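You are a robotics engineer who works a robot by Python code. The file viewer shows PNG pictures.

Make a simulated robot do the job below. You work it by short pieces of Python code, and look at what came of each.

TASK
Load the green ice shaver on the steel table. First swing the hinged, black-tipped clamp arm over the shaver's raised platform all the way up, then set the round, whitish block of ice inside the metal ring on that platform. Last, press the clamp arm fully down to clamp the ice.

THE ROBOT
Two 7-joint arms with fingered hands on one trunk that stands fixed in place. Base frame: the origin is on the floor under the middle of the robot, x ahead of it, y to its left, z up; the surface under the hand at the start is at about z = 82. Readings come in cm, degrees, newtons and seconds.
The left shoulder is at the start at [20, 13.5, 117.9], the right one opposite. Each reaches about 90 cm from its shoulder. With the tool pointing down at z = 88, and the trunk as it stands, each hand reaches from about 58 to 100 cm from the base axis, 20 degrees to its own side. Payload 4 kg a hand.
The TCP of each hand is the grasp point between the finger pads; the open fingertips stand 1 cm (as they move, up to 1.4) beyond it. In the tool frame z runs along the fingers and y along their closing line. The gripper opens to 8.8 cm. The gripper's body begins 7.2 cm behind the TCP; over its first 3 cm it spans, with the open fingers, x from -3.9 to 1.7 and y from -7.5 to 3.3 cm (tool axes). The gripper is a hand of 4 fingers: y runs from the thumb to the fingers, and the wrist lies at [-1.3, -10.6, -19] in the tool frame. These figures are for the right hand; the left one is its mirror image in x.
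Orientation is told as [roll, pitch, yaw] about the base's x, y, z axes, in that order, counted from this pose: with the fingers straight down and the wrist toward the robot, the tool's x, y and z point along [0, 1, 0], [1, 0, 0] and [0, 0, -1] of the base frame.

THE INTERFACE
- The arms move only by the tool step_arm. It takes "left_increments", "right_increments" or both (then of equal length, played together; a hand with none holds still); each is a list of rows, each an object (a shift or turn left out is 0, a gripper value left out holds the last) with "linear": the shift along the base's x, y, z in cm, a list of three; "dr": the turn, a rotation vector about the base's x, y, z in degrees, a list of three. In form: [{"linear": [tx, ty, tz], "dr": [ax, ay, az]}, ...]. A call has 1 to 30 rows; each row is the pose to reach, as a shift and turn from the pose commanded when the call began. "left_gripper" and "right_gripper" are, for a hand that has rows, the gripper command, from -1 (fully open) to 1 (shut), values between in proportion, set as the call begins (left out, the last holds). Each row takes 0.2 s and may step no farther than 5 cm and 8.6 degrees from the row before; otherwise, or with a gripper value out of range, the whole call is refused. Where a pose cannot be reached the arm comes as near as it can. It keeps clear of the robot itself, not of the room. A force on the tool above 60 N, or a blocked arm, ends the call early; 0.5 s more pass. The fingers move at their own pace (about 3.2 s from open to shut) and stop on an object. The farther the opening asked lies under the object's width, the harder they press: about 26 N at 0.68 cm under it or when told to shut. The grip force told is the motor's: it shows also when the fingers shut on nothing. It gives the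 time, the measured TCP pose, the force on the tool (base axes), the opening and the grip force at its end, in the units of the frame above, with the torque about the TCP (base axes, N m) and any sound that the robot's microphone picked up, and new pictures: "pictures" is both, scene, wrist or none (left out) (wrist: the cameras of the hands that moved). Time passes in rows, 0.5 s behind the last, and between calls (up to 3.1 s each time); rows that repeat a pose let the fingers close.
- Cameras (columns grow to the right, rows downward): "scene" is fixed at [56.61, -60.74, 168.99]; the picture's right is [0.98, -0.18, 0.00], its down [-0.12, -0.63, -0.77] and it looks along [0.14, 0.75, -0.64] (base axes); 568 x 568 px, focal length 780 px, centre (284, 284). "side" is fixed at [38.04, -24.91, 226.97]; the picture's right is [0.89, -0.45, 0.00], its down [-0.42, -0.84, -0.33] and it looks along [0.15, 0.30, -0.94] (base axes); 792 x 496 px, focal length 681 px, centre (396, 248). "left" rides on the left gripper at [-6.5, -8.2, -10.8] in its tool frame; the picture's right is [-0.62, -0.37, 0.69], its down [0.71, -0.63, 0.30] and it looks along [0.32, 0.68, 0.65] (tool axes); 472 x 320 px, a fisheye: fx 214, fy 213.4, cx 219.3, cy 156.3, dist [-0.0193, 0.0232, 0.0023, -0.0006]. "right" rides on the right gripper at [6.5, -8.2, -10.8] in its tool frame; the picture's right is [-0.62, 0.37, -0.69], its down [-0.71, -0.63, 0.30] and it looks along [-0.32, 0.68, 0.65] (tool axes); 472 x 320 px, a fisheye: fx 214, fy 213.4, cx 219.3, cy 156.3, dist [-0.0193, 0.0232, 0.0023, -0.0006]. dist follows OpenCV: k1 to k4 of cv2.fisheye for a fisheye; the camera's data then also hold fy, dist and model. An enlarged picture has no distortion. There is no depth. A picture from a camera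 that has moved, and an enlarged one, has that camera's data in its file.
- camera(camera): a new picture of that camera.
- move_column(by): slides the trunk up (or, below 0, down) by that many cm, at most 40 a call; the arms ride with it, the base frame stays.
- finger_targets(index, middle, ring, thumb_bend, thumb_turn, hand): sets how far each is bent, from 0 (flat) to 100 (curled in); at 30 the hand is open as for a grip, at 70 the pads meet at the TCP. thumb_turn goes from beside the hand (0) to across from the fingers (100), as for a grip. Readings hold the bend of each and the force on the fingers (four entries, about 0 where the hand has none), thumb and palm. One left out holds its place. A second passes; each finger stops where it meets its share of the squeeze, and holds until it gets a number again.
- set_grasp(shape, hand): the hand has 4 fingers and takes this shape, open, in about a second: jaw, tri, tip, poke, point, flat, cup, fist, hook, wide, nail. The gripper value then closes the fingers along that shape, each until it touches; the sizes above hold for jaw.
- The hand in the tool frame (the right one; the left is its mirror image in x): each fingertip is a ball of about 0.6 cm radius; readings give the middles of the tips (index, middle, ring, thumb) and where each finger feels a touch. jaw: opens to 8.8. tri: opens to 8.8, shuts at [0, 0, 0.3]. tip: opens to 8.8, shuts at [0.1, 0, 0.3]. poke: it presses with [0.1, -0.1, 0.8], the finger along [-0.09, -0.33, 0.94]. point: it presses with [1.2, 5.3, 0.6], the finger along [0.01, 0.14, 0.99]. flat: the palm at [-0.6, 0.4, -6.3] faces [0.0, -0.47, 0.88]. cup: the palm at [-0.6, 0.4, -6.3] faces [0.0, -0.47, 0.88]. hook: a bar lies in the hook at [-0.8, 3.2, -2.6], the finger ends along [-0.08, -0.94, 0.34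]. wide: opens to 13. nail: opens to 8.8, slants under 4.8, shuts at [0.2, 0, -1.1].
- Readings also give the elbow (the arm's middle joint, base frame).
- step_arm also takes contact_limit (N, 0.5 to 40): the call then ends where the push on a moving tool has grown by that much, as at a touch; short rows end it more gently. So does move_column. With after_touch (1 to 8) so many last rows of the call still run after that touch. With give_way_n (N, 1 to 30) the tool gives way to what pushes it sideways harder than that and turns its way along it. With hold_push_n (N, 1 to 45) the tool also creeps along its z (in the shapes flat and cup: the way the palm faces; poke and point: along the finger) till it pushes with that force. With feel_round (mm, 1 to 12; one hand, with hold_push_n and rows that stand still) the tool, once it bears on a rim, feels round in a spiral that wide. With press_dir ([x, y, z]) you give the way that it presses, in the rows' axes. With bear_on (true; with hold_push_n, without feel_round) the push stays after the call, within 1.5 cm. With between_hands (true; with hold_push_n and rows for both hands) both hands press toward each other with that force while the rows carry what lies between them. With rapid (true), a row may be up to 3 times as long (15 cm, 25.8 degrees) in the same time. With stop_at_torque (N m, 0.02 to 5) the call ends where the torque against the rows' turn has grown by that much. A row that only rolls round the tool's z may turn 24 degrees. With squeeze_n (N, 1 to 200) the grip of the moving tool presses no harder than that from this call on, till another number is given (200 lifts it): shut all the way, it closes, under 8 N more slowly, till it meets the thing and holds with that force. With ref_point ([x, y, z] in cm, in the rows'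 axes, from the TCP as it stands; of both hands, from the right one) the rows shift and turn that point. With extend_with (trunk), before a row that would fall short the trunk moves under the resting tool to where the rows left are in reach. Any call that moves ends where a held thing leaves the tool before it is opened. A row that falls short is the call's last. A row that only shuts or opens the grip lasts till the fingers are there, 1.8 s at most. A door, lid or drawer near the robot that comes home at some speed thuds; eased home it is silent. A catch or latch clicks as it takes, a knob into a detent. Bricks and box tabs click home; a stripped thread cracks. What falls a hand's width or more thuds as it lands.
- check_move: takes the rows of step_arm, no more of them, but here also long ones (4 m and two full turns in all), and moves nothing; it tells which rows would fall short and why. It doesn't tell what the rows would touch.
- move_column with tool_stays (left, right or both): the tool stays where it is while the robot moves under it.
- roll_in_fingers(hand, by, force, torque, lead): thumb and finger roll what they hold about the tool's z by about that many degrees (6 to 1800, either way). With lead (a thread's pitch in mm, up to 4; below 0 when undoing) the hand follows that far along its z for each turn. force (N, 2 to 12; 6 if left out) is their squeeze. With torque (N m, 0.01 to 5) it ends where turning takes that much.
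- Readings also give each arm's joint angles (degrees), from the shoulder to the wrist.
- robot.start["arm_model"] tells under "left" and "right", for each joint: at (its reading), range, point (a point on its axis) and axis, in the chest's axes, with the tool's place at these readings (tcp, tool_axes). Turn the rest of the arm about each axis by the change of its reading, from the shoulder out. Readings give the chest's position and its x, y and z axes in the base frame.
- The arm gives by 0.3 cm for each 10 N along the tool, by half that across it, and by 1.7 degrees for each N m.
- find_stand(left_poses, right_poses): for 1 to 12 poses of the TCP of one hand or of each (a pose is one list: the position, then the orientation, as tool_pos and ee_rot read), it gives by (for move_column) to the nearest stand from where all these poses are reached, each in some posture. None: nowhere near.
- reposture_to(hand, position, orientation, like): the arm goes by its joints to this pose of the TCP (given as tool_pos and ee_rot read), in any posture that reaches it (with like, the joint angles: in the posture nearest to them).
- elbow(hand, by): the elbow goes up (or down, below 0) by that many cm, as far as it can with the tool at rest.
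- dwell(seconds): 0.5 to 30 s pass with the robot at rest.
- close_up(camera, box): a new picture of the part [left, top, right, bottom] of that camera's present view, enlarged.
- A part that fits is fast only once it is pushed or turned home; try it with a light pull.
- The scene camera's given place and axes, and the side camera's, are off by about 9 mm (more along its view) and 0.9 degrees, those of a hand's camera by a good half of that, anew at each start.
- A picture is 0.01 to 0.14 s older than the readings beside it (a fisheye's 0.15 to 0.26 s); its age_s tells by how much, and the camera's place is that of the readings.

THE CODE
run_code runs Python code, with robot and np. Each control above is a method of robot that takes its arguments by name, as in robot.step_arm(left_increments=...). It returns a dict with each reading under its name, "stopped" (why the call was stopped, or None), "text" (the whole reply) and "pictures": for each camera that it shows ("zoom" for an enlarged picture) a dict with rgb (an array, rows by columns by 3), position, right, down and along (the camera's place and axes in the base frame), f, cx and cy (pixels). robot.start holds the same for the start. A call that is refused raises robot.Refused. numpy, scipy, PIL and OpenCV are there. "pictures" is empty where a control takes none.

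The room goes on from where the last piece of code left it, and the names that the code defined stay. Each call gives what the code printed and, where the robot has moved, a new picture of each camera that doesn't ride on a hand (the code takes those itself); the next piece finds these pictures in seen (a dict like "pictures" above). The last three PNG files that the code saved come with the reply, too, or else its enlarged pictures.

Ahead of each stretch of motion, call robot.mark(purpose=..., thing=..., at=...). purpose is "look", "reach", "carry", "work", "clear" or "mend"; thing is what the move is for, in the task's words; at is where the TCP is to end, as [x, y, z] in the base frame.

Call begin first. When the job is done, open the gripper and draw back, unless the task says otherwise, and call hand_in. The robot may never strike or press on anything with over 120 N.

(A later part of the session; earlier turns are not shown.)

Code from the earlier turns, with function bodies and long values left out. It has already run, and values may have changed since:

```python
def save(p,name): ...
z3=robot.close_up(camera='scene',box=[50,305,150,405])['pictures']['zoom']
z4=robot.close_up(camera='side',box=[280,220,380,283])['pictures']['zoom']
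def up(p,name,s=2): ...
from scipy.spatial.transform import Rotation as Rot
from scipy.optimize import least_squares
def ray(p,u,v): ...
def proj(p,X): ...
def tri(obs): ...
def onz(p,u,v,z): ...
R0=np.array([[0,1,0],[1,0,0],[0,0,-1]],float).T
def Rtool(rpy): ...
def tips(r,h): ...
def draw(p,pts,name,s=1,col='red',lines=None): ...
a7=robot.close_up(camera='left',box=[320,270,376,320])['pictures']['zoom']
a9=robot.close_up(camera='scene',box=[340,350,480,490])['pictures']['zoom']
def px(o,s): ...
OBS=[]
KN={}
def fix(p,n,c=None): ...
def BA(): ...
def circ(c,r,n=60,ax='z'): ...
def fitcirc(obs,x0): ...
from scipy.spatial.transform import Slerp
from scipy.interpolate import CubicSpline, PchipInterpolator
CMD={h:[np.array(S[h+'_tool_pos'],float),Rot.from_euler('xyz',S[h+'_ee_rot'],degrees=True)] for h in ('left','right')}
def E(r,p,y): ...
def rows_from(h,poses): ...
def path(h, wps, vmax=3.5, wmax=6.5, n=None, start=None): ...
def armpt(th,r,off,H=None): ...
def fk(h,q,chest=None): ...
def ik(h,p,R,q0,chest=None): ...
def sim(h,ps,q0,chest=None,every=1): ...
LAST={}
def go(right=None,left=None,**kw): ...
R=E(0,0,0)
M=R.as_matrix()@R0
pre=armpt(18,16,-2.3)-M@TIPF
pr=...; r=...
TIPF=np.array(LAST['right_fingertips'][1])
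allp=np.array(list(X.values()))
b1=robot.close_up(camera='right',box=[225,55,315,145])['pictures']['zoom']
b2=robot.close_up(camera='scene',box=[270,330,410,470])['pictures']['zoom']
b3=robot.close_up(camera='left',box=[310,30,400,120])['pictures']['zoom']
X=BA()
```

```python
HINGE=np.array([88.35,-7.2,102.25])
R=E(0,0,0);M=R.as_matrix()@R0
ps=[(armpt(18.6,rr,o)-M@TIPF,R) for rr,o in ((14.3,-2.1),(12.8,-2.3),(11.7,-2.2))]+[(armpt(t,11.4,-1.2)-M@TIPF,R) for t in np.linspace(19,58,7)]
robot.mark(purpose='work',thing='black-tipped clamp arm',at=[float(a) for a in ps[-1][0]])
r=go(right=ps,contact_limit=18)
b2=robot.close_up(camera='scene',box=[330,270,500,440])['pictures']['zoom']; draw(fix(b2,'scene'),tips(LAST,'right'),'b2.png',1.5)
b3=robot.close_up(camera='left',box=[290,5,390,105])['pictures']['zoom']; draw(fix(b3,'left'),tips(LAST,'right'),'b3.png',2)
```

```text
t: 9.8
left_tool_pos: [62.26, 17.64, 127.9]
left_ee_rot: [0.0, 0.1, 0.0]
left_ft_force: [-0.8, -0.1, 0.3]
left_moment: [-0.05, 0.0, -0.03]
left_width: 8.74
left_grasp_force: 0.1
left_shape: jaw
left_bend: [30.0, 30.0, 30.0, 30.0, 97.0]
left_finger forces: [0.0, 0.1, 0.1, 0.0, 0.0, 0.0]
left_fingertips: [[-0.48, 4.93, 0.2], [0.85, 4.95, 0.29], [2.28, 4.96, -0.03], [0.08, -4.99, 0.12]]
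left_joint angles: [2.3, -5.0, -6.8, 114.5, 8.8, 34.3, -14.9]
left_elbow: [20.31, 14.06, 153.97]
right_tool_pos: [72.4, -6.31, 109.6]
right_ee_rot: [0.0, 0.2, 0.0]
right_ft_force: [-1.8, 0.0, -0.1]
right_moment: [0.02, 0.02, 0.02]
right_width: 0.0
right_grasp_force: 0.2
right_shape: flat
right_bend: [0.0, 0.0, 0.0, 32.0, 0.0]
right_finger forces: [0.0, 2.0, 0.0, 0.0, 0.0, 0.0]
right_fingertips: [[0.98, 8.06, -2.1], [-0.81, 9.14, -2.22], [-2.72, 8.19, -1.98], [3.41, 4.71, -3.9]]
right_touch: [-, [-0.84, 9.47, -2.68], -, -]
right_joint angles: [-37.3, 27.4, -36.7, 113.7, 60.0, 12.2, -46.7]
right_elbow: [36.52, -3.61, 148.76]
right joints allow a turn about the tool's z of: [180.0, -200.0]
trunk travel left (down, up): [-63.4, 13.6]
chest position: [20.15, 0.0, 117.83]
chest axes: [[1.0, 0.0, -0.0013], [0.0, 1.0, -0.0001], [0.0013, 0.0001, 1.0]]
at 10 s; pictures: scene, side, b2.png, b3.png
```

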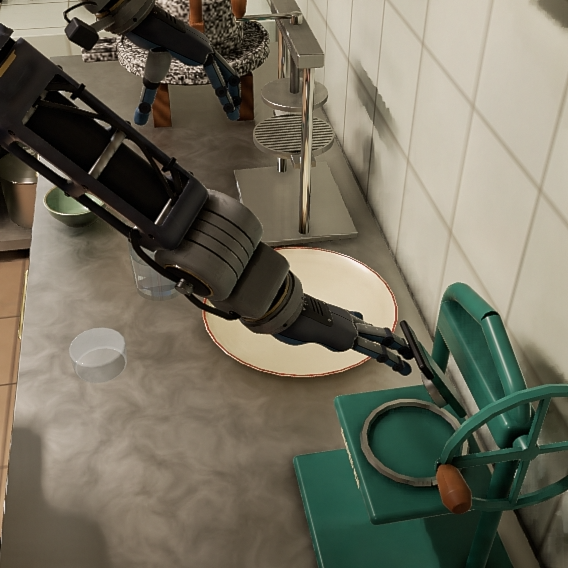

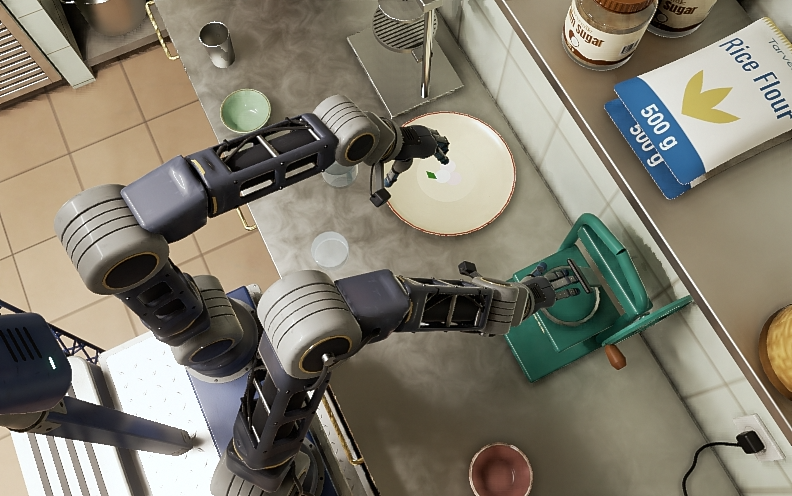

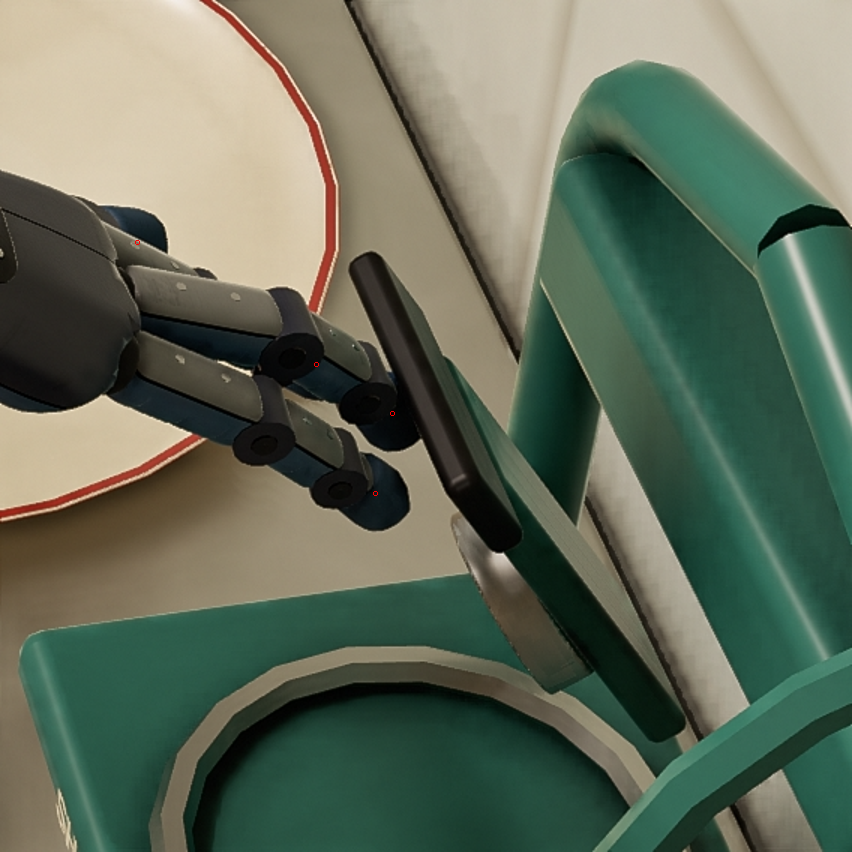

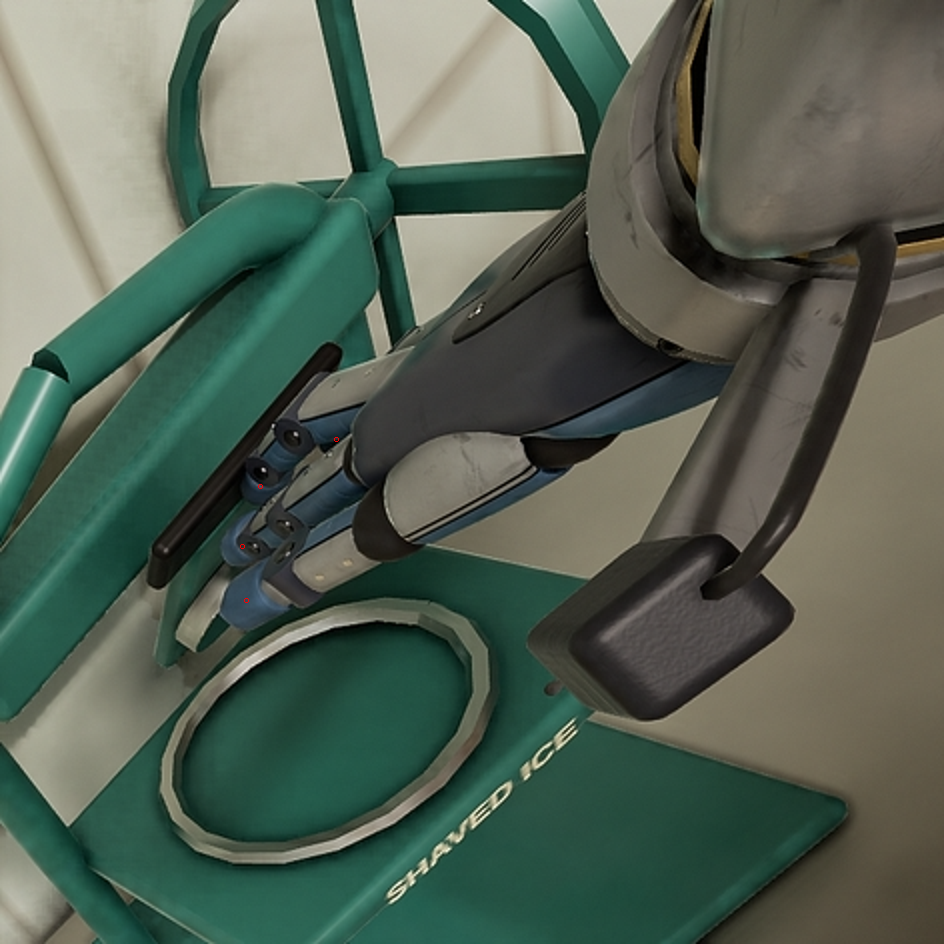

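```python
def ony(p,o,s,y):
    a,d=ray(p,*px(o,s));return a+d*(y-a[1])/d[1]
B2,B3=fix(b2,'scene'),fix(b3,'left')
fl=tri([(B2,*px((365,261),1.5)),(B3,*px((159,549),2))]);fr=tri([(B2,*px((463,484),1.5)),(B3,*px((333,348),2))])
print(fl,fr)
rear=ony(B2,(667,733),1.5,-9.2);print('rear',rear, 'rear before',ony(fix(a9,'scene'),(1003,543),2,-9.2))
for p in (fl[0],fr[0]):
    d=p-HINGE;print(np.degrees(np.arctan2(d[2],-d[0])),np.hypot(d[0],d[2]))
print('pad',ony(B2,(552,692),1.5,-8.3),ony(B2,(455,520),1.5,-6.3))
print(tips(LAST,'right'))
```

```text
(array([ 81.86,  -3.85, 113.07]), [0.030357803521482186, 0.030357803521475296]) (array([ 81.75, -10.49, 113.12]), [0.00942920012653304, 0.009429200126524907])
rear [ 88.2   -9.2  102.77] rear before [ 88.28  -9.2  102.64]
59.058833823147125 12.619503450956499
58.741065139999996 12.712120422051001
pad [ 85.75  -8.3  103.62] [ 83.73  -6.3  107.36]
[[ 80.47  -5.33 111.67]
 [ 81.55  -7.12 111.79]
 [ 80.6   -9.03 111.55]
 [ 77.12  -2.9  113.48]]
at 10 s; pictures: none, as the robot has not moved
```

```python
TF=np.array([-0.85,9.05,-2.1])
ps=[(armpt(t,rr,-1.0)-M@TF,R) for t,rr in zip(np.linspace(63,88,9),np.linspace(11.4,11.0,9))]
robot.mark(purpose='work',thing='black-tipped clamp arm',at=[float(a) for a in ps[-1][0]])
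r=go(right=ps,contact_limit=5)
b2=robot.close_up(camera='scene',box=[360,270,530,440])['pictures']['zoom']; draw(fix(b2,'scene'),tips(LAST,'right'),'b2.png',1.5)
b4=robot.close_up(camera='side',box=[520,220,680,320])['pictures']['zoom']; draw(fix(b4,'side'),tips(LAST,'right'),'b4.png',1.5)
print(tips(LAST,'right'))
```

```text
t: 11.2
left_tool_pos: [62.27, 17.64, 127.9]
left_ee_rot: [0.0, 0.1, 0.0]
left_ft_force: [-0.2, 0.6, -0.2]
left_moment: [-0.02, -0.05, 0.03]
left_width: 8.74
left_grasp_force: 0.0
left_shape: jaw
left_bend: [30.0, 30.0, 30.0, 30.0, 97.0]
left_finger forces: [0.1, 0.0, 0.0, 0.0, 0.0, 0.0]
left_fingertips: [[-0.48, 4.93, 0.2], [0.85, 4.95, 0.29], [2.28, 4.96, -0.03], [0.08, -4.99, 0.12]]
left_joint angles: [2.3, -5.0, -6.9, 114.5, 8.8, 34.3, -14.9]
left_elbow: [20.31, 14.06, 153.97]
right_tool_pos: [73.41, -6.28, 110.12]
right_ee_rot: [0.0, 0.2, 0.0]
right_ft_force: [-2.5, 0.7, 0.9]
right_moment: [0.01, -0.04, -0.03]
right_width: 8.06
right_grasp_force: 0.1
right_shape: flat
right_bend: [1.0, 1.0, 0.0, 32.0, 0.0]
right_finger forces: [0.0, 2.7, 0.1, 0.0, 0.0, 0.1]
right_fingertips: [[1.01, 8.03, -2.02], [-0.91, 8.8, -1.42], [-2.82, 8.23, -1.99], [3.41, 4.71, -3.9]]
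right_touch: [-, [-0.75, 9.23, -1.6], -, -]
right_joint angles: [-38.7, 29.2, -39.6, 111.4, 60.4, 14.7, -46.2]
right_elbow: [36.95, -2.59, 147.84]
right joints allow a turn about the tool's z of: [170.0, -200.0]
trunk travel left (down, up): [-63.4, 13.6]
chest position: [20.15, 0.0, 117.84]
chest axes: [[1.0, 0.0, -0.0013], [0.0, 1.0, -0.0001], [0.0013, 0.0001, 1.0]]
stopped in row 3 (right hand): the force on the tool changed by as much as was asked; the commanded pose now lies on the row's line, as far along as the tool got
[[ 81.45  -5.27 112.11]
 [ 82.21  -7.19 111.51]
 [ 81.65  -9.1  112.08]
 [ 78.13  -2.87 114.  ]]
at 11 s; pictures: scene, side, b2.png, b4.png
```

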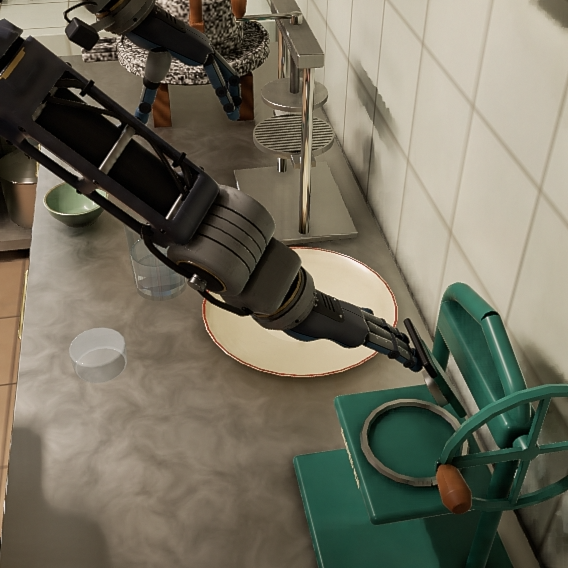

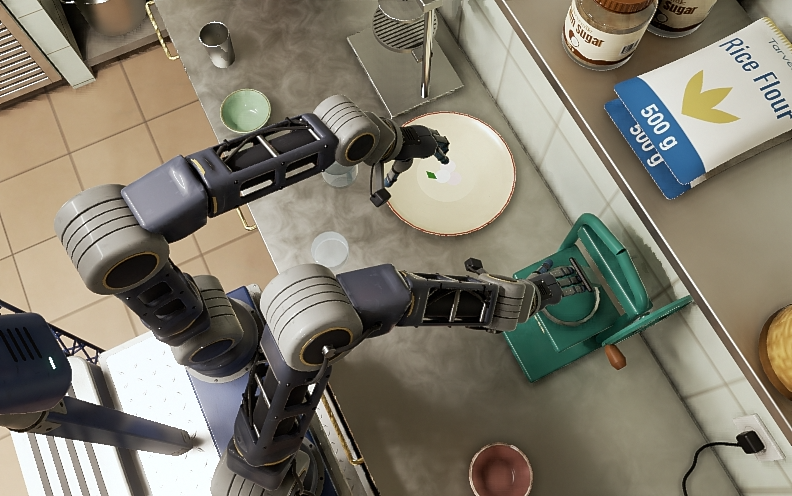

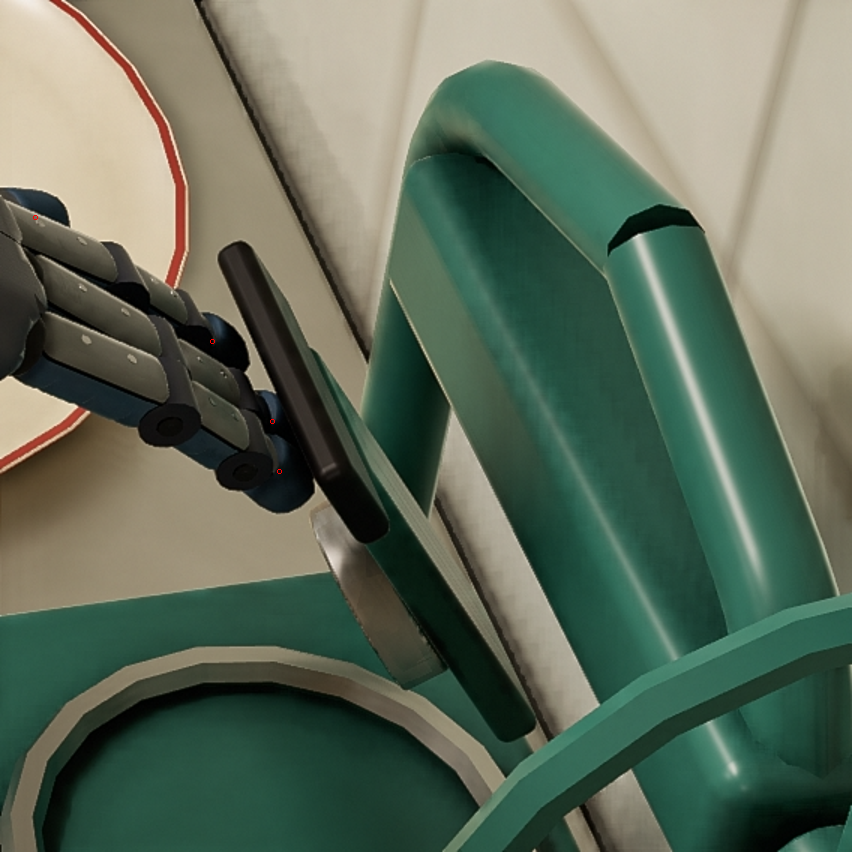

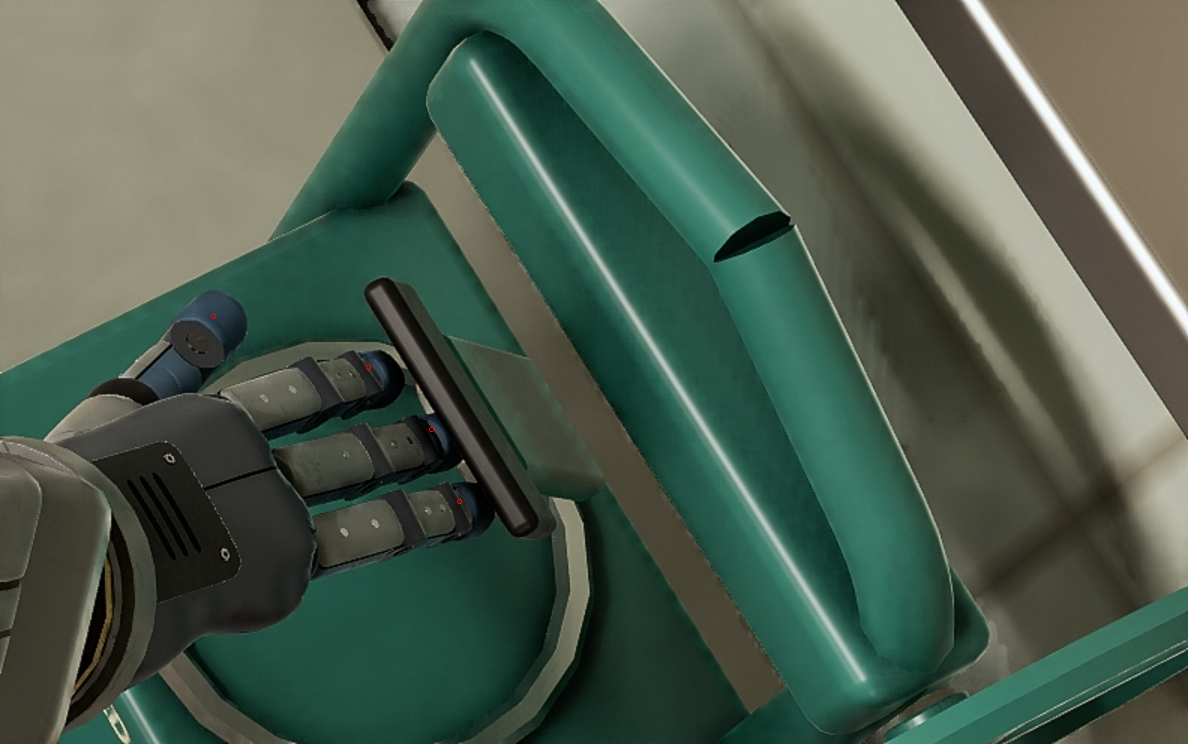

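```python
def ang(p):
    d=p-HINGE;return np.degrees(np.arctan2(d[2],-d[0])),np.hypot(d[0],d[2])
B2=fix(b2,'scene');print(ang(ony(B2,(233,251),1.5,-3.85)),ang(ony(B2,(330,472),1.5,-10.5)))
TF=np.array([-0.9,8.8,-1.6])
ps=[(armpt(t,rr,-1.0)-M@TF,R) for t,rr in zip(np.linspace(64,86,9),np.linspace(11.2,11.0,9))]
r=go(right=ps,contact_limit=9)
b2=robot.close_up(camera='scene',box=[360,270,530,440])['pictures']['zoom']; draw(fix(b2,'scene'),tips(LAST,'right'),'b2.png',1.5)
print(tips(LAST,'right'))
```

```text
(np.float64(60.90903294209151), np.float64(12.605568050626239)) (np.float64(60.57996323885289), np.float64(12.793664437356826))
t: 12.4
left_tool_pos: [62.29, 17.65, 127.9]
left_ee_rot: [0.0, 0.1, 0.0]
left_ft_force: [0.0, -1.1, 0.1]
left_moment: [0.01, 0.04, -0.01]
left_width: 8.74
left_grasp_force: 0.1
left_shape: jaw
left_bend: [30.0, 30.0, 30.0, 30.0, 97.0]
left_finger forces: [0.1, 0.0, 0.1, 0.0, 0.0, 0.0]
left_fingertips: [[-0.48, 4.93, 0.2], [0.85, 4.95, 0.29], [2.28, 4.96, -0.03], [0.08, -4.99, 0.12]]
left_joint angles: [2.3, -5.0, -6.9, 114.4, 8.8, 34.3, -14.9]
left_elbow: [20.31, 14.06, 153.97]
right_tool_pos: [73.42, -6.42, 110.06]
right_ee_rot: [0.0, 0.0, -0.1]
right_ft_force: [-8.3, 0.2, -3.1]
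right_moment: [0.03, 0.1, -0.05]
right_width: 8.06
right_grasp_force: 0.0
right_shape: flat
right_bend: [0.0, 2.0, 0.0, 32.0, 0.0]
right_finger forces: [0.0, 7.9, 0.1, 0.1, 0.1, 0.0]
right_fingertips: [[0.97, 8.14, -2.14], [-0.83, 8.75, -1.28], [-2.82, 8.28, -2.09], [3.41, 4.71, -3.9]]
right_touch: [-, [-0.48, 9.3, -1.39], -, -]
right_joint angles: [-38.7, 29.2, -39.5, 111.2, 60.1, 14.5, -45.8]
right_elbow: [37.06, -2.97, 148.22]
right joints allow a turn about the tool's z of: [170.0, -190.0]
trunk travel left (down, up): [-63.4, 13.6]
chest position: [20.13, 0.0, 117.85]
chest axes: [[1.0, 0.0, -0.0011], [0.0, 1.0, -0.0001], [0.0011, 0.0001, 1.0]]
stopped in row 3 (right hand): the force on the tool changed by as much as was asked; the commanded pose now lies on the row's line, as far along as the tool got
[[ 81.56  -5.46 112.2 ]
 [ 82.17  -7.27 111.34]
 [ 81.7   -9.25 112.15]
 [ 78.14  -3.02 113.96]]
at 12 s; pictures: scene, side, b2.png
```

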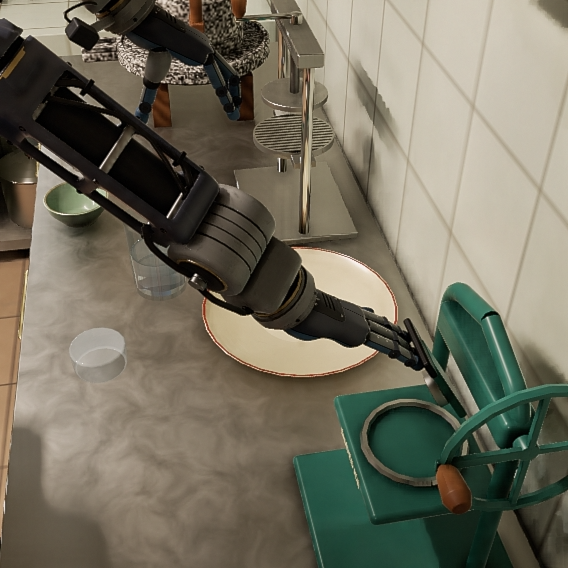

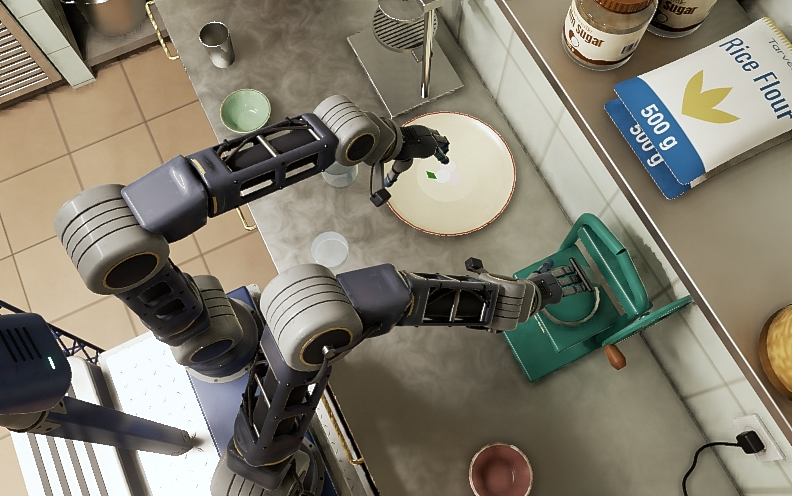

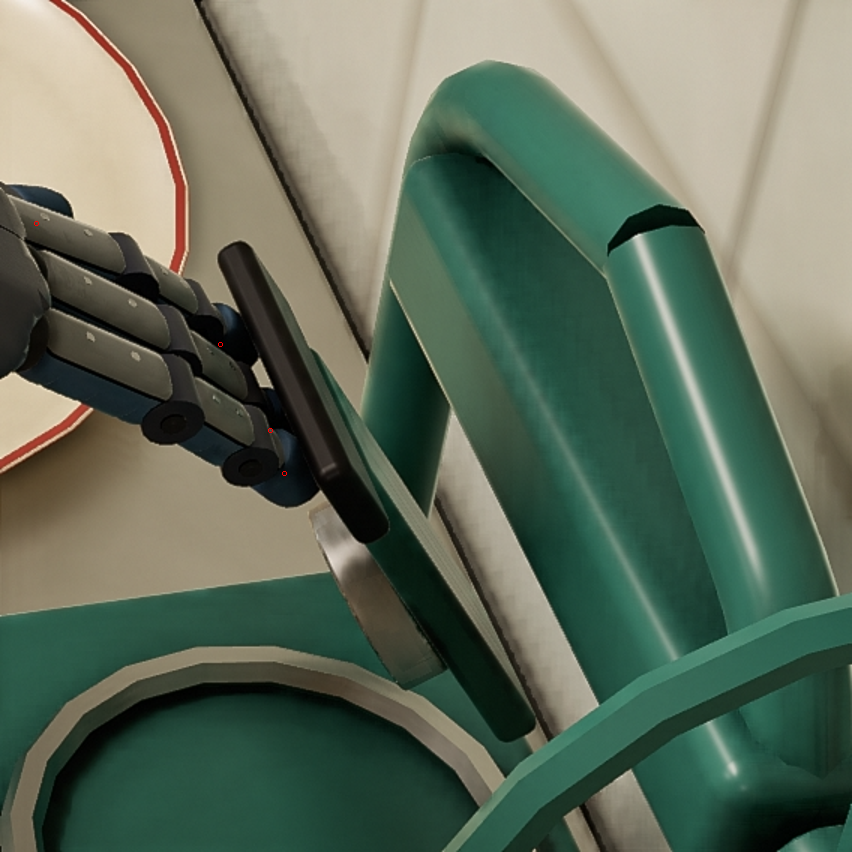

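```python
Z3,Z4,A7=fix(z3,'scene'),fix(z4,'side'),fix(a7,'left')
ICE_T=[(z3,'scene',[(107,255),(122,210),(157,173),(245,133),(300,128),(352,136),(395,157),(422,190),(431,230)],1),
 (z4,'side',[(246,235),(254,187),(280,144),(320,110),(367,91),(417,89),(464,102),(505,131),(533,171)],1),
 (a7,'left',[(165,292),(168,358),(194,432),(243,509),(311,579),(393,634),(476,660),(552,657),(604,620),(627,553)],2)]
ICE_B=[(z3,'scene',[(437,320),(424,363),(392,400),(345,425)],1),
 (z4,'side',[(543,290),(524,343),(487,378),(440,399),(390,403),(343,391),(304,362)],1),
 (a7,'left',[(315,172),(380,184),(452,217),(519,272),(575,342)],2)]
print(fitcirc([(fix(p,n),l,s) for p,n,l,s in ICE_T],[46.6,27,85.5,4]),fitcirc([(fix(p,n),l,s) for p,n,l,s in ICE_B],[46.6,27,82,4]))
c1=robot.close_up(camera='scene',box=[50,305,150,405])['pictures']['zoom']; draw(fix(c1,'scene'),None,'c1.png',1.5)
RG=Rot.from_euler('y',-40,degrees=True)*Rot.from_euler('z',-90,degrees=True)
print(RG.as_euler('xyz',degrees=True),RG.as_matrix()@R0)
sl=Slerp([0,1],Rot.concatenate([CMD['left'][1],RG]))
Lp=path('left',[([53,25,107],sl(.68)),([44.6,27.1,90.0],RG)])
q=sim('left',Lp,LAST['left_joint angles'])
more=[([46.4,27.1,84.1],RG),([47,26,93],RG),([58,10,101],RG),([72,-7.2,101],RG),([83,-7.2,100.2],RG),([83.6,-7.2,98.4],RG)]
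sim('left',more,q)
Rp=path('right',[([68.5,-8,110],E(0,0,0)),([60,-27,116],E(0,0,0))],n=len(Lp))
sim('right',Rp,LAST['right_joint angles'],every=3)
print(robot.check_move(left_increments=rows_from('left',Lp+more),right_increments=rows_from('right',Rp+[Rp[-1]]*len(more)))['text'])
```

```text
(array([46.62, 27.09, 85.71,  4.23]), np.float64(0.032268673473219565)) (array([46.6 , 27.09, 82.06,  4.01]), np.float64(0.025954829052394768))
[ 40.   0. -90.] [[ 0.77  0.    0.64]
 [ 0.   -1.   -0.  ]
 [ 0.64  0.   -0.77]]
0 [ 62.1  18.  127.4] [  2  -5  -8 115  11  33 -20] err 0.0 elb [ 21.  14. 154.] wr [ 51.  19. 146.] d 43
1 [ 61.7  18.6 126.3] [  1  -5 -11 118  17  30 -31] err 0.0 elb [ 20.  14. 154.] wr [ 51.  20. 145.] d 41
2 [ 61.   19.5 124.8] [ -1  -5 -15 122  27  27 -48] err 0.0 elb [ 20.  14. 154.] wr [ 49.  22. 143.] d 40
3 [ 60.3  20.3 123. ] [ -3  -5 -20 126  39  26 -68] err 0.0 elb [ 20.  15. 154.] wr [ 48.  23. 141.] d 38
4 [ 59.5  21.1 121.2] [ -4  -5 -24 129  53  26 -90] err 0.0 elb [ 20.  15. 154.] wr [ 47.  24. 139.] d 36
5 [ 58.6  21.8 119.2] [  -4   -4  -28  133   66   28 -111] err 0.0 elb [ 21.  15. 154.] wr [ 46.  26. 137.] d 34
6 [ 57.7  22.5 117.2] [  -2   -1  -30  136   75   33 -130] err 0.0 elb [ 22.  15. 154.] wr [ 45.  27. 134.] d 33
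7 [ 56.7  23.1 115. ] [   0    2  -32  139   82   38 -146] err 0.0 elb [ 24.  15. 154.] wr [ 44.  28. 132.] d 31
8 [ 55.7  23.7 112.8] [   3    6  -33  141   86   45 -160] err 0.0 elb [ 26.  16. 153.] wr [ 43.  29. 129.] d 30
9 [ 54.6  24.3 110.4] [  10   10  -30  142   87   50 -172] err 0.3 elb [ 29.  17. 153.] wr [ 42.  31. 127.] d 29
10 [ 53.5  24.8 108. ] [ 104   33   73  144   69   17 -172] err 0.2 elb [ 19.  35. 147.] wr [ 41.  32. 124.] d 29
11 [ 52.3  25.3 105.6] [ 105   44   72  145   57   11 -172] err 0.0 elb [ 17.  39. 143.] wr [ 40.  33. 121.] d 28
12 [ 51.   25.7 102.9] [ 105   50   68  145   45    9 -172] err 0.0 elb [ 16.  42. 140.] wr [ 38.  34. 119.] d 28
13 [ 49.6  26.1 100. ] [ 105   55   63  145   33    9 -172] err 0.0 elb [ 15.  44. 137.] wr [ 37.  35. 115.] d 28
14 [48.1 26.5 96.9] [ 105   60   58  144   21   10 -172] err 0.0 elb [ 14.  45. 134.] wr [ 36.  36. 112.] d 28
15 [46.4 26.8 93.6] [ 106   65   52  143    9   11 -172] err 0.0 elb [ 14.  47. 131.] wr [ 35.  37. 109.] d 29
16 [45.2 27.  91.2] [ 106   68   48  141    0   12 -172] err 0.0 elb [ 13.  47. 129.] wr [ 34.  37. 107.] d 30
17 [44.6 27.1 90. ] [ 106   70   47  140   -4   13 -172] err 0.0 elb [ 13.  47. 128.] wr [ 33.  38. 105.] d 30
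0 [46.4 27.1 84.1] [ 101   79   42  133   -9   10 -172] err 0.0 elb [ 15.  49. 122.] wr [35. 38. 99.] d 34
1 [47 26 93] [ 104   67   52  142   -3   12 -166] err 0.0 elb [ 15.  47. 130.] wr [ 36.  37. 108.] d 30
2 [ 58  10 101] [  73   60   70  145   16  -13 -148] err 0.0 elb [ 33.  43. 135.] wr [ 47.  21. 116.] d 28
3 [ 72.   -7.2 101. ] [  32   61   62  117   32  -18 -145] err 0.0 elb [ 49.  28. 134.] wr [ 61.   3. 116.] d 42
4 [ 83.   -7.2 100.2] [  19   61   47   92   34    1 -142] err 0.0 elb [ 52.  21. 133.] wr [ 72.   3. 116.] d 53
5 [83.6 -7.2 98.4] [  18   64   47   90   33    1 -143] err 0.0 elb [ 53.  21. 132.] wr [ 72.   3. 114.] d 53
0 [ 72.8  -6.5 110. ] [-38  28 -39 113  61  14 -47] err 0.0 elb [ 37.  -3. 148.] wr [ 62.  -8. 129.] d 44
3 [ 68.5  -8.  110. ] [-34  21 -32 122  64   8 -55] err 0.0 elb [ 34.  -6. 150.] wr [ 58.  -9. 129.] d 40
6 [ 65.6 -10.6 110.3] [-24  15 -24 128  68   5 -64] err 0.0 elb [ 32. -10. 152.] wr [ 55. -12. 129.] d 37
9 [ 63.  -14.2 111.4] [-16  10 -21 132  71   6 -72] err 0.0 elb [ 30. -12. 153.] wr [ 52. -15. 130.] d 35
12 [ 61.1 -18.9 113. ] [-13   6 -26 133  64  12 -73] err 0.0 elb [ 27. -14. 153.] wr [ 51. -20. 132.] d 34
15 [ 60.1 -24.6 115.1] [ -8   5 -32 130  56  20 -73] err 0.0 elb [ 26. -15. 154.] wr [ 49. -26. 134.] d 36
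17 [ 60. -27. 116.] [ -6   6 -34 127  55  24 -74] err 0.0 elb [ 27. -15. 153.] wr [ 49. -28. 135.] d 37
left hand would fall short: row 21, 22, 23, 24 (row 21: joint 4 at its end (1 is at the shoulder); short by 12.6 cm and 0.0 degrees; another posture of the arm reaches the last pose; with extend_with the robot looks for a place from which the rows are in reach)
left fingertips at the last pose, as now bent (base frame): [[83.1, -12.2, 98.1], [84.2, -12.2, 98.9], [85.1, -12.2, 100.0], [83.4, -2.2, 98.4]]
right fingertips at the last pose, as now bent (base frame): [[68.4, -25.9, 118.3], [68.9, -27.8, 117.5], [68.6, -29.7, 118.3], [65.0, -23.5, 120.1]]
at 12 s; pictures: scene, side, c1.png
```

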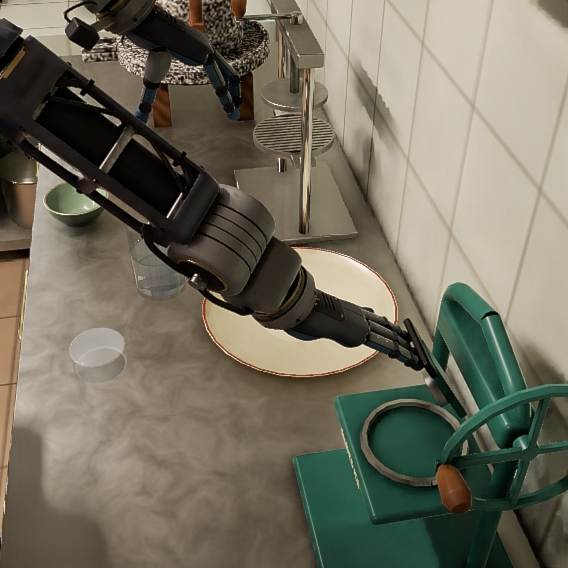

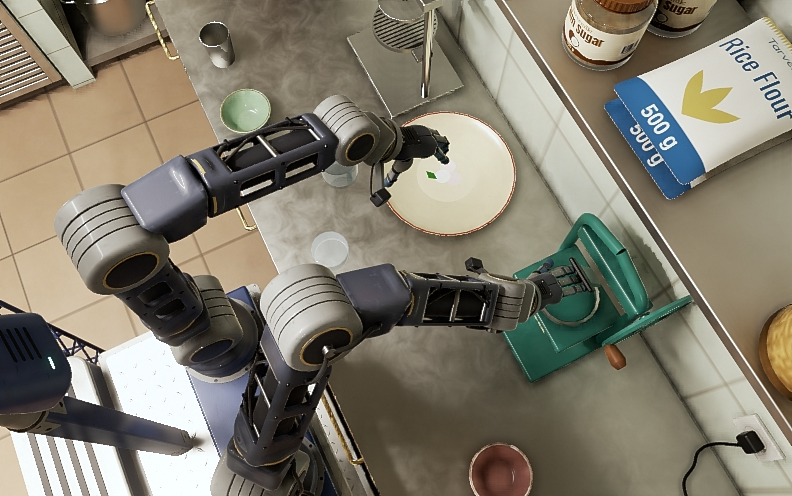

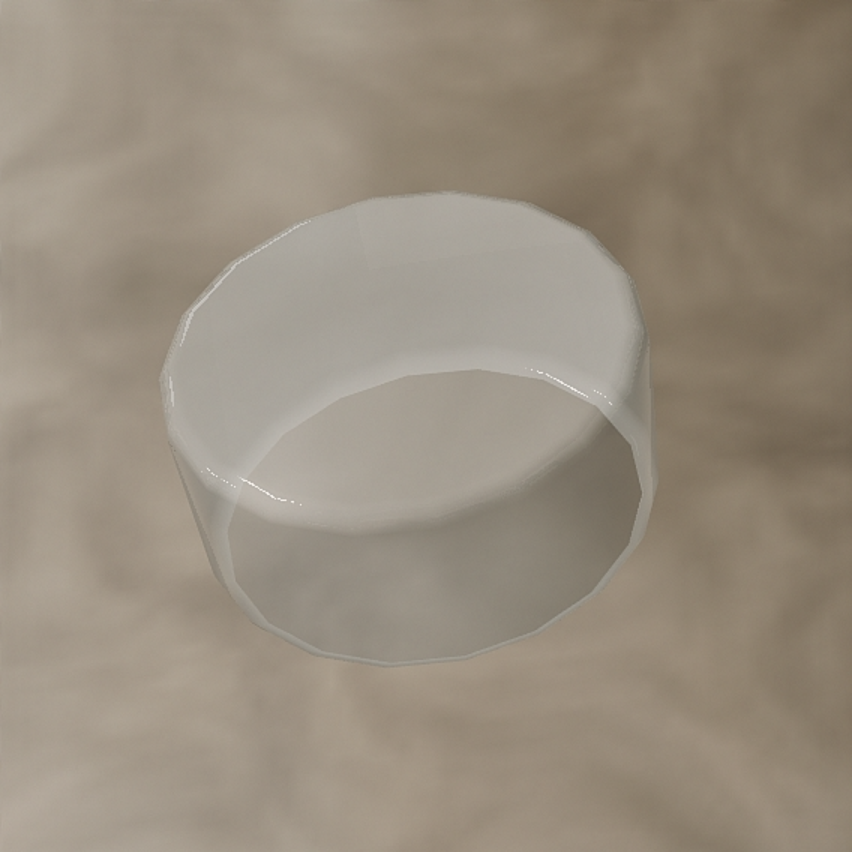

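```python
PRE=np.array([45.0,27.1,90.5])
q0=np.array(LAST['left_joint angles'])
for g in ([58,55,0,138,-100,-55,-60],[75,58,20,138,-90,-40,-80]):
    q1,e=ik('left',PRE,RG,np.array(g,float));print(q1,e,fk('left',q1)[2][3])
    for t in np.linspace(0,1,9):
        a,b,c=fk('left',q0+(q1-q0)*t);print('  ',a,c[5])
    Cp=path('left',[([48.5,26.5,90],RG),([62,18,98.5],RG),([71,2,101],RG),([75,-7.2,101],RG)],start=(np.array([46.4,27.1,84.1]),RG))
    sim('left',[([46.4,27.1,84.1],RG)]+Cp+[([83,-7.2,100.2],RG),([83.6,-7.2,98.4],RG)],q1,every=2)
```

```text
[  58.26   50.59   -2.18  140.21 -100.78  -51.08  -68.11] 0.004084422334441931 [ 35.73  39.23 137.92]
   [ 62.05  17.65 128.02] [ 51.45  18.88 146.99]
   [ 62.98  26.42 122.14] [ 53.27  22.69 141.26]
   [ 62.53  33.68 116.77] [ 53.62  26.75 135.38]
   [ 61.18  38.84 111.31] [ 52.54  30.64 129.53]
   [ 59.08  41.53 105.49] [ 50.19  34.   123.88]
   [56.22 41.51 99.57] [ 46.81  36.53 118.56]
   [52.68 38.74 94.38] [ 42.72  38.04 113.72]
   [48.79 33.61 91.02] [ 38.25  38.43 109.45]
   [45.  27.1 90.5] [ 33.76  37.7  105.85]
0 [46.4 27.1 84.1] [ 58  63   0 133 -95 -49 -74] err 0.0 elb [ 38.  42. 131.] wr [35. 38. 99.] d 34
2 [47.4 26.9 87.8] [ 56  56   0 136 -96 -50 -69] err 0.0 elb [ 38.  40. 135.] wr [ 36.  37. 103.] d 32
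4 [50.7 25.6 92.4] [ 52  47   3 138 -96 -49 -60] err 0.0 elb [ 38.  36. 140.] wr [ 39.  36. 108.] d 32
6 [56.1 22.6 95.9] [ 46  41   8 136 -92 -47 -50] err 0.0 elb [ 39.  32. 143.] wr [ 45.  33. 111.] d 32
8 [61.3 18.7 98.2] [ 39  38  13 133 -87 -43 -42] err 0.0 elb [ 40.  29. 144.] wr [ 50.  29. 114.] d 34
10 [64.9 14.1 99.6] [ 33  37  17 130 -81 -39 -39] err 0.0 elb [ 41.  26. 145.] wr [ 54.  25. 115.] d 36
12 [ 68.1   8.2 100.6] [ 25  37  20 127 -73 -34 -38] err 0.0 elb [ 43.  23. 145.] wr [ 57.  19. 116.] d 37
14 [ 71.    2.1 101. ] [ 17  39  22 122 -64 -29 -38] err 0.0 elb [ 45.  20. 144.] wr [ 60.  13. 116.] d 40
16 [ 73.6  -3.9 101. ] [  9  42  23 115 -57 -24 -39] err 0.0 elb [ 46.  16. 143.] wr [ 62.   7. 116.] d 43
18 [ 75.   -7.2 101. ] [  5  43  23 111 -54 -21 -39] err 0.0 elb [ 47.  14. 142.] wr [ 64.   3. 116.] d 45
20 [83.6 -7.2 98.4] [  1  54  19  90 -83 -19 -10] err 0.0 elb [ 51.  13. 136.] wr [ 72.   3. 114.] d 53
[  71.52   51.44   11.51  140.24 -105.81  -40.04  -64.56] 0.016875218975156057 [ 30.32  42.12 137.52]
   [ 62.05  17.65 128.02] [ 51.45  18.88 146.99]
   [ 62.52  26.4  121.81] [ 53.31  22.69 141.19]
   [ 61.57  33.71 116.13] [ 53.64  26.88 135.22]
   [ 59.73  38.94 110.39] [ 52.46  30.94 129.29]
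   [ 57.24  41.68 104.38] [ 49.95  34.42 123.57]
   [54.23 41.62 98.46] [ 46.43  36.97 118.24]
   [50.95 38.76 93.47] [ 42.28  38.38 113.44]
   [47.77 33.57 90.52] [ 37.92  38.59 109.28]
   [45.   27.09 90.49] [ 33.75  37.68 105.84]
0 [46.4 27.1 84.1] [  71   64   12  133 -100  -37  -72] err 0.0 elb [ 32.  45. 131.] wr [35. 38. 99.] d 34
2 [47.4 26.9 87.8] [  69   57   14  136 -101  -38  -66] err 0.0 elb [ 32.  43. 135.] wr [ 36.  37. 103.] d 32
4 [50.7 25.6 92.4] [  66   49   17  138 -101  -39  -58] err 0.0 elb [ 33.  40. 139.] wr [ 39.  36. 108.] d 32
6 [56.1 22.6 95.9] [ 59  43  23 136 -96 -37 -49] err 0.0 elb [ 35.  36. 142.] wr [ 45.  33. 111.] d 32
8 [61.3 18.7 98.2] [ 52  41  28 133 -90 -33 -43] err 0.0 elb [ 37.  33. 143.] wr [ 50.  29. 114.] d 34
10 [64.9 14.1 99.6] [ 46  41  32 130 -82 -29 -41] err 0.0 elb [ 39.  31. 143.] wr [ 54.  25. 115.] d 36
12 [ 68.1   8.2 100.6] [ 37  41  34 127 -71 -25 -43] err 0.0 elb [ 42.  27. 143.] wr [ 57.  19. 116.] d 37
14 [ 71.    2.1 101. ] [ 26  42  34 122 -60 -22 -46] err 0.0 elb [ 45.  23. 143.] wr [ 60.  13. 116.] d 40
16 [ 73.6  -3.9 101. ] [ 16  44  32 115 -52 -19 -47] err 0.0 elb [ 47.  19. 142.] wr [ 62.   7. 116.] d 43
18 [ 75.   -7.2 101. ] [ 10  45  30 111 -48 -18 -48] err 0.0 elb [ 48.  17. 141.] wr [ 64.   3. 116.] d 45
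20 [83.6 -7.2 98.4] [  5  56  25  90 -85 -16 -12] err 0.0 elb [ 52.  15. 135.] wr [ 72.   3. 114.] d 53
at 12 s; pictures: none, as the robot has not moved
```

```python
q1,e=ik('left',PRE,RG,np.array([58,55,0,138,-100,-55,-60.]))
n=22
v=np.ones(n);v[0]=v[-1]=.35;v[1]=v[-2]=.75;T=np.cumsum(v)/v.sum()
f=PchipInterpolator([0,.5,1],[CMD['left'][0],[56.5,27.1,108],PRE])
Lp=[];q=q0.copy()
for t in T:
    q[2]=q0[2]+(q1[2]-q0[2])*t;q[4]=q0[4]+(q1[4]-q0[4])*t;q[5]=q0[5]+(q1[5]-q0[5])*(1-(1-min(t,1))**1.3);q[6]=q0[6]+(q1[6]-q0[6])*t
    def res(x):
        qq=q.copy();qq[[0,1,3]]=x;return fk('left',qq)[0]-f(t)
    q[[0,1,3]]=least_squares(res,q[[0,1,3]]).x
    Lp.append((f(t),Rot.from_matrix(fk('left',q)[1]@R0.T)))
    print(np.round(q),Lp[-1][1].as_euler('xyz',degrees=True))
Lp[-1]=(PRE,RG)
def steps(h,ps):
    W=[tuple(CMD[h])]+ps
    return max(np.linalg.norm(np.array(b[0])-a[0]) for a,b in zip(W,W[1:])),max(np.degrees((b[1]*a[1].inv()).magnitude()) for a,b in zip(W,W[1:]))
print(steps('left',Lp))
q=sim('left',Lp,q0,every=2)
```

```text
[  2.  -5.  -7. 115.   7.  32. -16.] [ 2.53 -0.07 -1.16]
[  2.  -4.  -7. 118.   3.  28. -18.] [ 7.78 -0.2  -4.07]
[  3.  -4.  -6. 122.  -3.  23. -20.] [14.44  0.36 -8.31]
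[  3.  -3.  -6. 126.  -8.  18. -23.] [ 20.54   1.69 -12.82]
[  5.  -2.  -6. 129. -13.  12. -26.] [ 25.94   3.69 -17.49]
[  6.  -1.  -6. 133. -19.   7. -28.] [ 30.49   6.17 -22.28]
[  8.   0.  -5. 136. -24.   2. -31.] [ 34.12   8.92 -27.18]
[ 10.   2.  -5. 139. -30.  -2. -34.] [ 36.81  11.73 -32.23]
[ 13.   4.  -5. 141. -35.  -7. -36.] [ 38.58  14.37 -37.47]
[ 15.   6.  -5. 143. -41. -12. -39.] [ 39.48  16.65 -42.97]
[ 18.   9.  -5. 145. -46. -16. -42.] [ 39.64  18.4  -48.75]
[ 21.  12.  -4. 146. -51. -21. -44.] [ 39.2   19.47 -54.59]
[ 24.  15.  -4. 147. -57. -25. -47.] [ 38.36  19.77 -60.21]
[ 28.  18.  -4. 148. -62. -29. -49.] [ 37.35  19.27 -65.49]
[ 32.  22.  -4. 148. -68. -33. -52.] [ 36.38  17.95 -70.34]
[ 36.  26.  -3. 148. -73. -37. -55.] [ 35.65  15.88 -74.66]
[ 40.  30.  -3. 147. -79. -40. -57.] [ 35.33  13.17 -78.42]
[ 45.  35.  -3. 146. -84. -44. -60.] [ 35.56   9.97 -81.65]
[ 49.  40.  -3. 145. -89. -47. -63.] [ 36.39   6.5  -84.46]
[ 54.  45.  -2. 143. -95. -49. -65.] [ 37.85   3.06 -87.  ]
[ 57.  49.  -2. 141. -99. -51. -67.] [ 39.3    0.78 -88.95]
[  58.   51.   -2.  140. -101.  -51.  -68.] [ 40.    -0.01 -90.  ]
(np.float64(2.498283946485873), np.float64(7.913190691858159))
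0 [ 62.2  18.1 127.2] [  2  -5  -7 115   7  32 -16] err 0.0 elb [ 21.  14. 154.] wr [ 52.  19. 146.] d 43
2 [ 61.5  20.6 123.6] [  3  -4  -6 122  -3  23 -20] err 0.0 elb [ 21.  14. 154.] wr [ 51.  19. 142.] d 40
4 [ 60.5  23.1 119.5] [  4  -2  -6 129 -13  13 -26] err 0.0 elb [ 22.  14. 154.] wr [ 49.  19. 138.] d 36
6 [ 59.3  25.2 115.6] [  6   0  -8 136 -23   2 -32] err 0.0 elb [ 24.  14. 154.] wr [ 48.  20. 133.] d 33
8 [ 58.   26.6 111.7] [ 11   4  -7 141 -36  -7 -36] err 0.0 elb [ 26.  15. 154.] wr [ 46.  22. 129.] d 30
10 [ 56.5  27.1 108. ] [ 15   9  -8 145 -47 -17 -40] err 0.0 elb [ 29.  16. 153.] wr [ 45.  24. 126.] d 28
12 [ 54.8  27.1 104.4] [ 20  15  -9 147 -58 -26 -45] err 0.1 elb [ 32.  18. 152.] wr [ 43.  26. 123.] d 27
14 [ 52.8  27.1 100.8] [ 26  22 -10 147 -71 -35 -48] err 0.4 elb [ 35.  22. 150.] wr [ 42.  29. 119.] d 27
16 [50.4 27.1 97.3] [ 33  31 -11 147 -79 -44 -56] err 0.1 elb [ 38.  26. 147.] wr [ 39.  32. 116.] d 27
18 [47.9 27.1 93.9] [ 40  41 -12 145 -88 -53 -62] err 0.0 elb [ 39.  31. 143.] wr [ 37.  35. 111.] d 28
20 [45.5 27.1 91.1] [ 47  50 -13 141 -96 -59 -69] err 0.0 elb [ 40.  36. 138.] wr [ 34.  37. 107.] d 30
21 [45.  27.1 90.5] [ 48  52 -13 140 -98 -60 -70] err 0.0 elb [ 40.  37. 137.] wr [ 34.  38. 106.] d 30
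at 12 s; pictures: none, as the robot has not moved
```

```python
f=CubicSpline([0,.45,.75,1],[CMD['left'][0],[60.5,28.5,109],[53.5,29.7,98],PRE])
Lp=[];q=q0.copy()
for t in T:
    q[2]=q0[2]+(q1[2]-q0[2])*t;q[4]=q0[4]+(q1[4]-q0[4])*t;q[5]=q0[5]+(q1[5]-q0[5])*(1-(1-min(t,1))**1.15);q[6]=q0[6]+(q1[6]-q0[6])*t
    def res(x):
        qq=q.copy();qq[[0,1,3]]=x;return fk('left',qq)[0]-f(t)
    q[[0,1,3]]=least_squares(res,q[[0,1,3]]).x
    Lp.append((f(t),Rot.from_matrix(fk('left',q)[1]@R0.T)))
Lp[-1]=(PRE,RG)
print(steps('left',Lp))
q=sim('left',Lp,q0,every=2)
Rp=path('right',[([68.5,-8,109.8],E(0,0,0)),([62,-27,116],E(0,0,0))],vmax=2.5)
Rp=Rp+[Rp[-1]]*(len(Lp)-len(Rp))
more=[([46.4,27.1,84.1],RG),([48.5,26.5,90],RG),([62,18,98.5],RG),([71,2,101],RG),([75,-7.2,101],RG),([83.6,-7.2,98.4],RG)]
print(robot.check_move(left_increments=rows_from('left',Lp+more),right_increments=rows_from('right',Rp+[Rp[-1]]*len(more)))['text'])
```

```text
(np.float64(2.672345380174189), np.float64(7.896262000374151))
0 [ 62.4  18.3 127.1] [  2  -4  -7 115   7  33 -16] err 0.0 elb [ 21.  14. 154.] wr [ 52.  19. 146.] d 43
2 [ 63.   21.1 123.4] [  3  -1  -7 119  -3  24 -20] err 0.0 elb [ 23.  14. 154.] wr [ 52.  19. 142.] d 41
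4 [ 63.   23.9 119.2] [  3   2  -8 124 -13  15 -26] err 0.0 elb [ 25.  14. 154.] wr [ 52.  20. 138.] d 39
6 [ 62.4  26.1 115. ] [  5   6  -8 129 -21   5 -34] err 0.0 elb [ 27.  15. 153.] wr [ 52.  21. 133.] d 36
8 [ 61.2  27.8 111. ] [ 14  10  -3 134 -30  -4 -41] err 0.0 elb [ 30.  16. 153.] wr [ 50.  23. 129.] d 34
10 [ 59.6  29.  107. ] [ 21  14  -1 138 -43 -12 -45] err 0.0 elb [ 32.  18. 152.] wr [ 49.  25. 125.] d 32
12 [ 57.5  29.7 103.3] [ 27  19   0 141 -55 -20 -49] err 0.0 elb [ 34.  21. 151.] wr [ 46.  27. 122.] d 30
14 [55.  29.8 99.8] [ 34  25  -1 142 -67 -29 -53] err 0.0 elb [ 35.  24. 149.] wr [ 44.  30. 119.] d 29
16 [52.1 29.5 96.5] [ 40  32  -3 143 -79 -37 -57] err 0.0 elb [ 37.  28. 146.] wr [ 41.  33. 115.] d 29
18 [48.8 28.6 93.4] [ 47  40  -4 142 -89 -46 -63] err 0.0 elb [ 38.  33. 143.] wr [ 38.  36. 111.] d 29
20 [45.7 27.4 91. ] [ 53  49  -6 141 -98 -53 -68] err 0.0 elb [ 37.  37. 139.] wr [ 34.  37. 107.] d 30
21 [45.  27.1 90.5] [  54   51   -6  140 -100  -54  -69] err 0.0 elb [ 37.  38. 138.] wr [ 34.  38. 106.] d 30
every row is in reach
left fingertips at the last pose, as now bent (base frame): [[83.1, -12.2, 98.1], [84.2, -12.2, 98.9], [85.1, -12.2, 100.0], [83.4, -2.2, 98.4]]
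right fingertips at the last pose, as now bent (base frame): [[70.4, -25.9, 118.3], [70.9, -27.8, 117.5], [70.6, -29.7, 118.3], [67.0, -23.5, 120.1]]
at 12 s; pictures: scene, side
```

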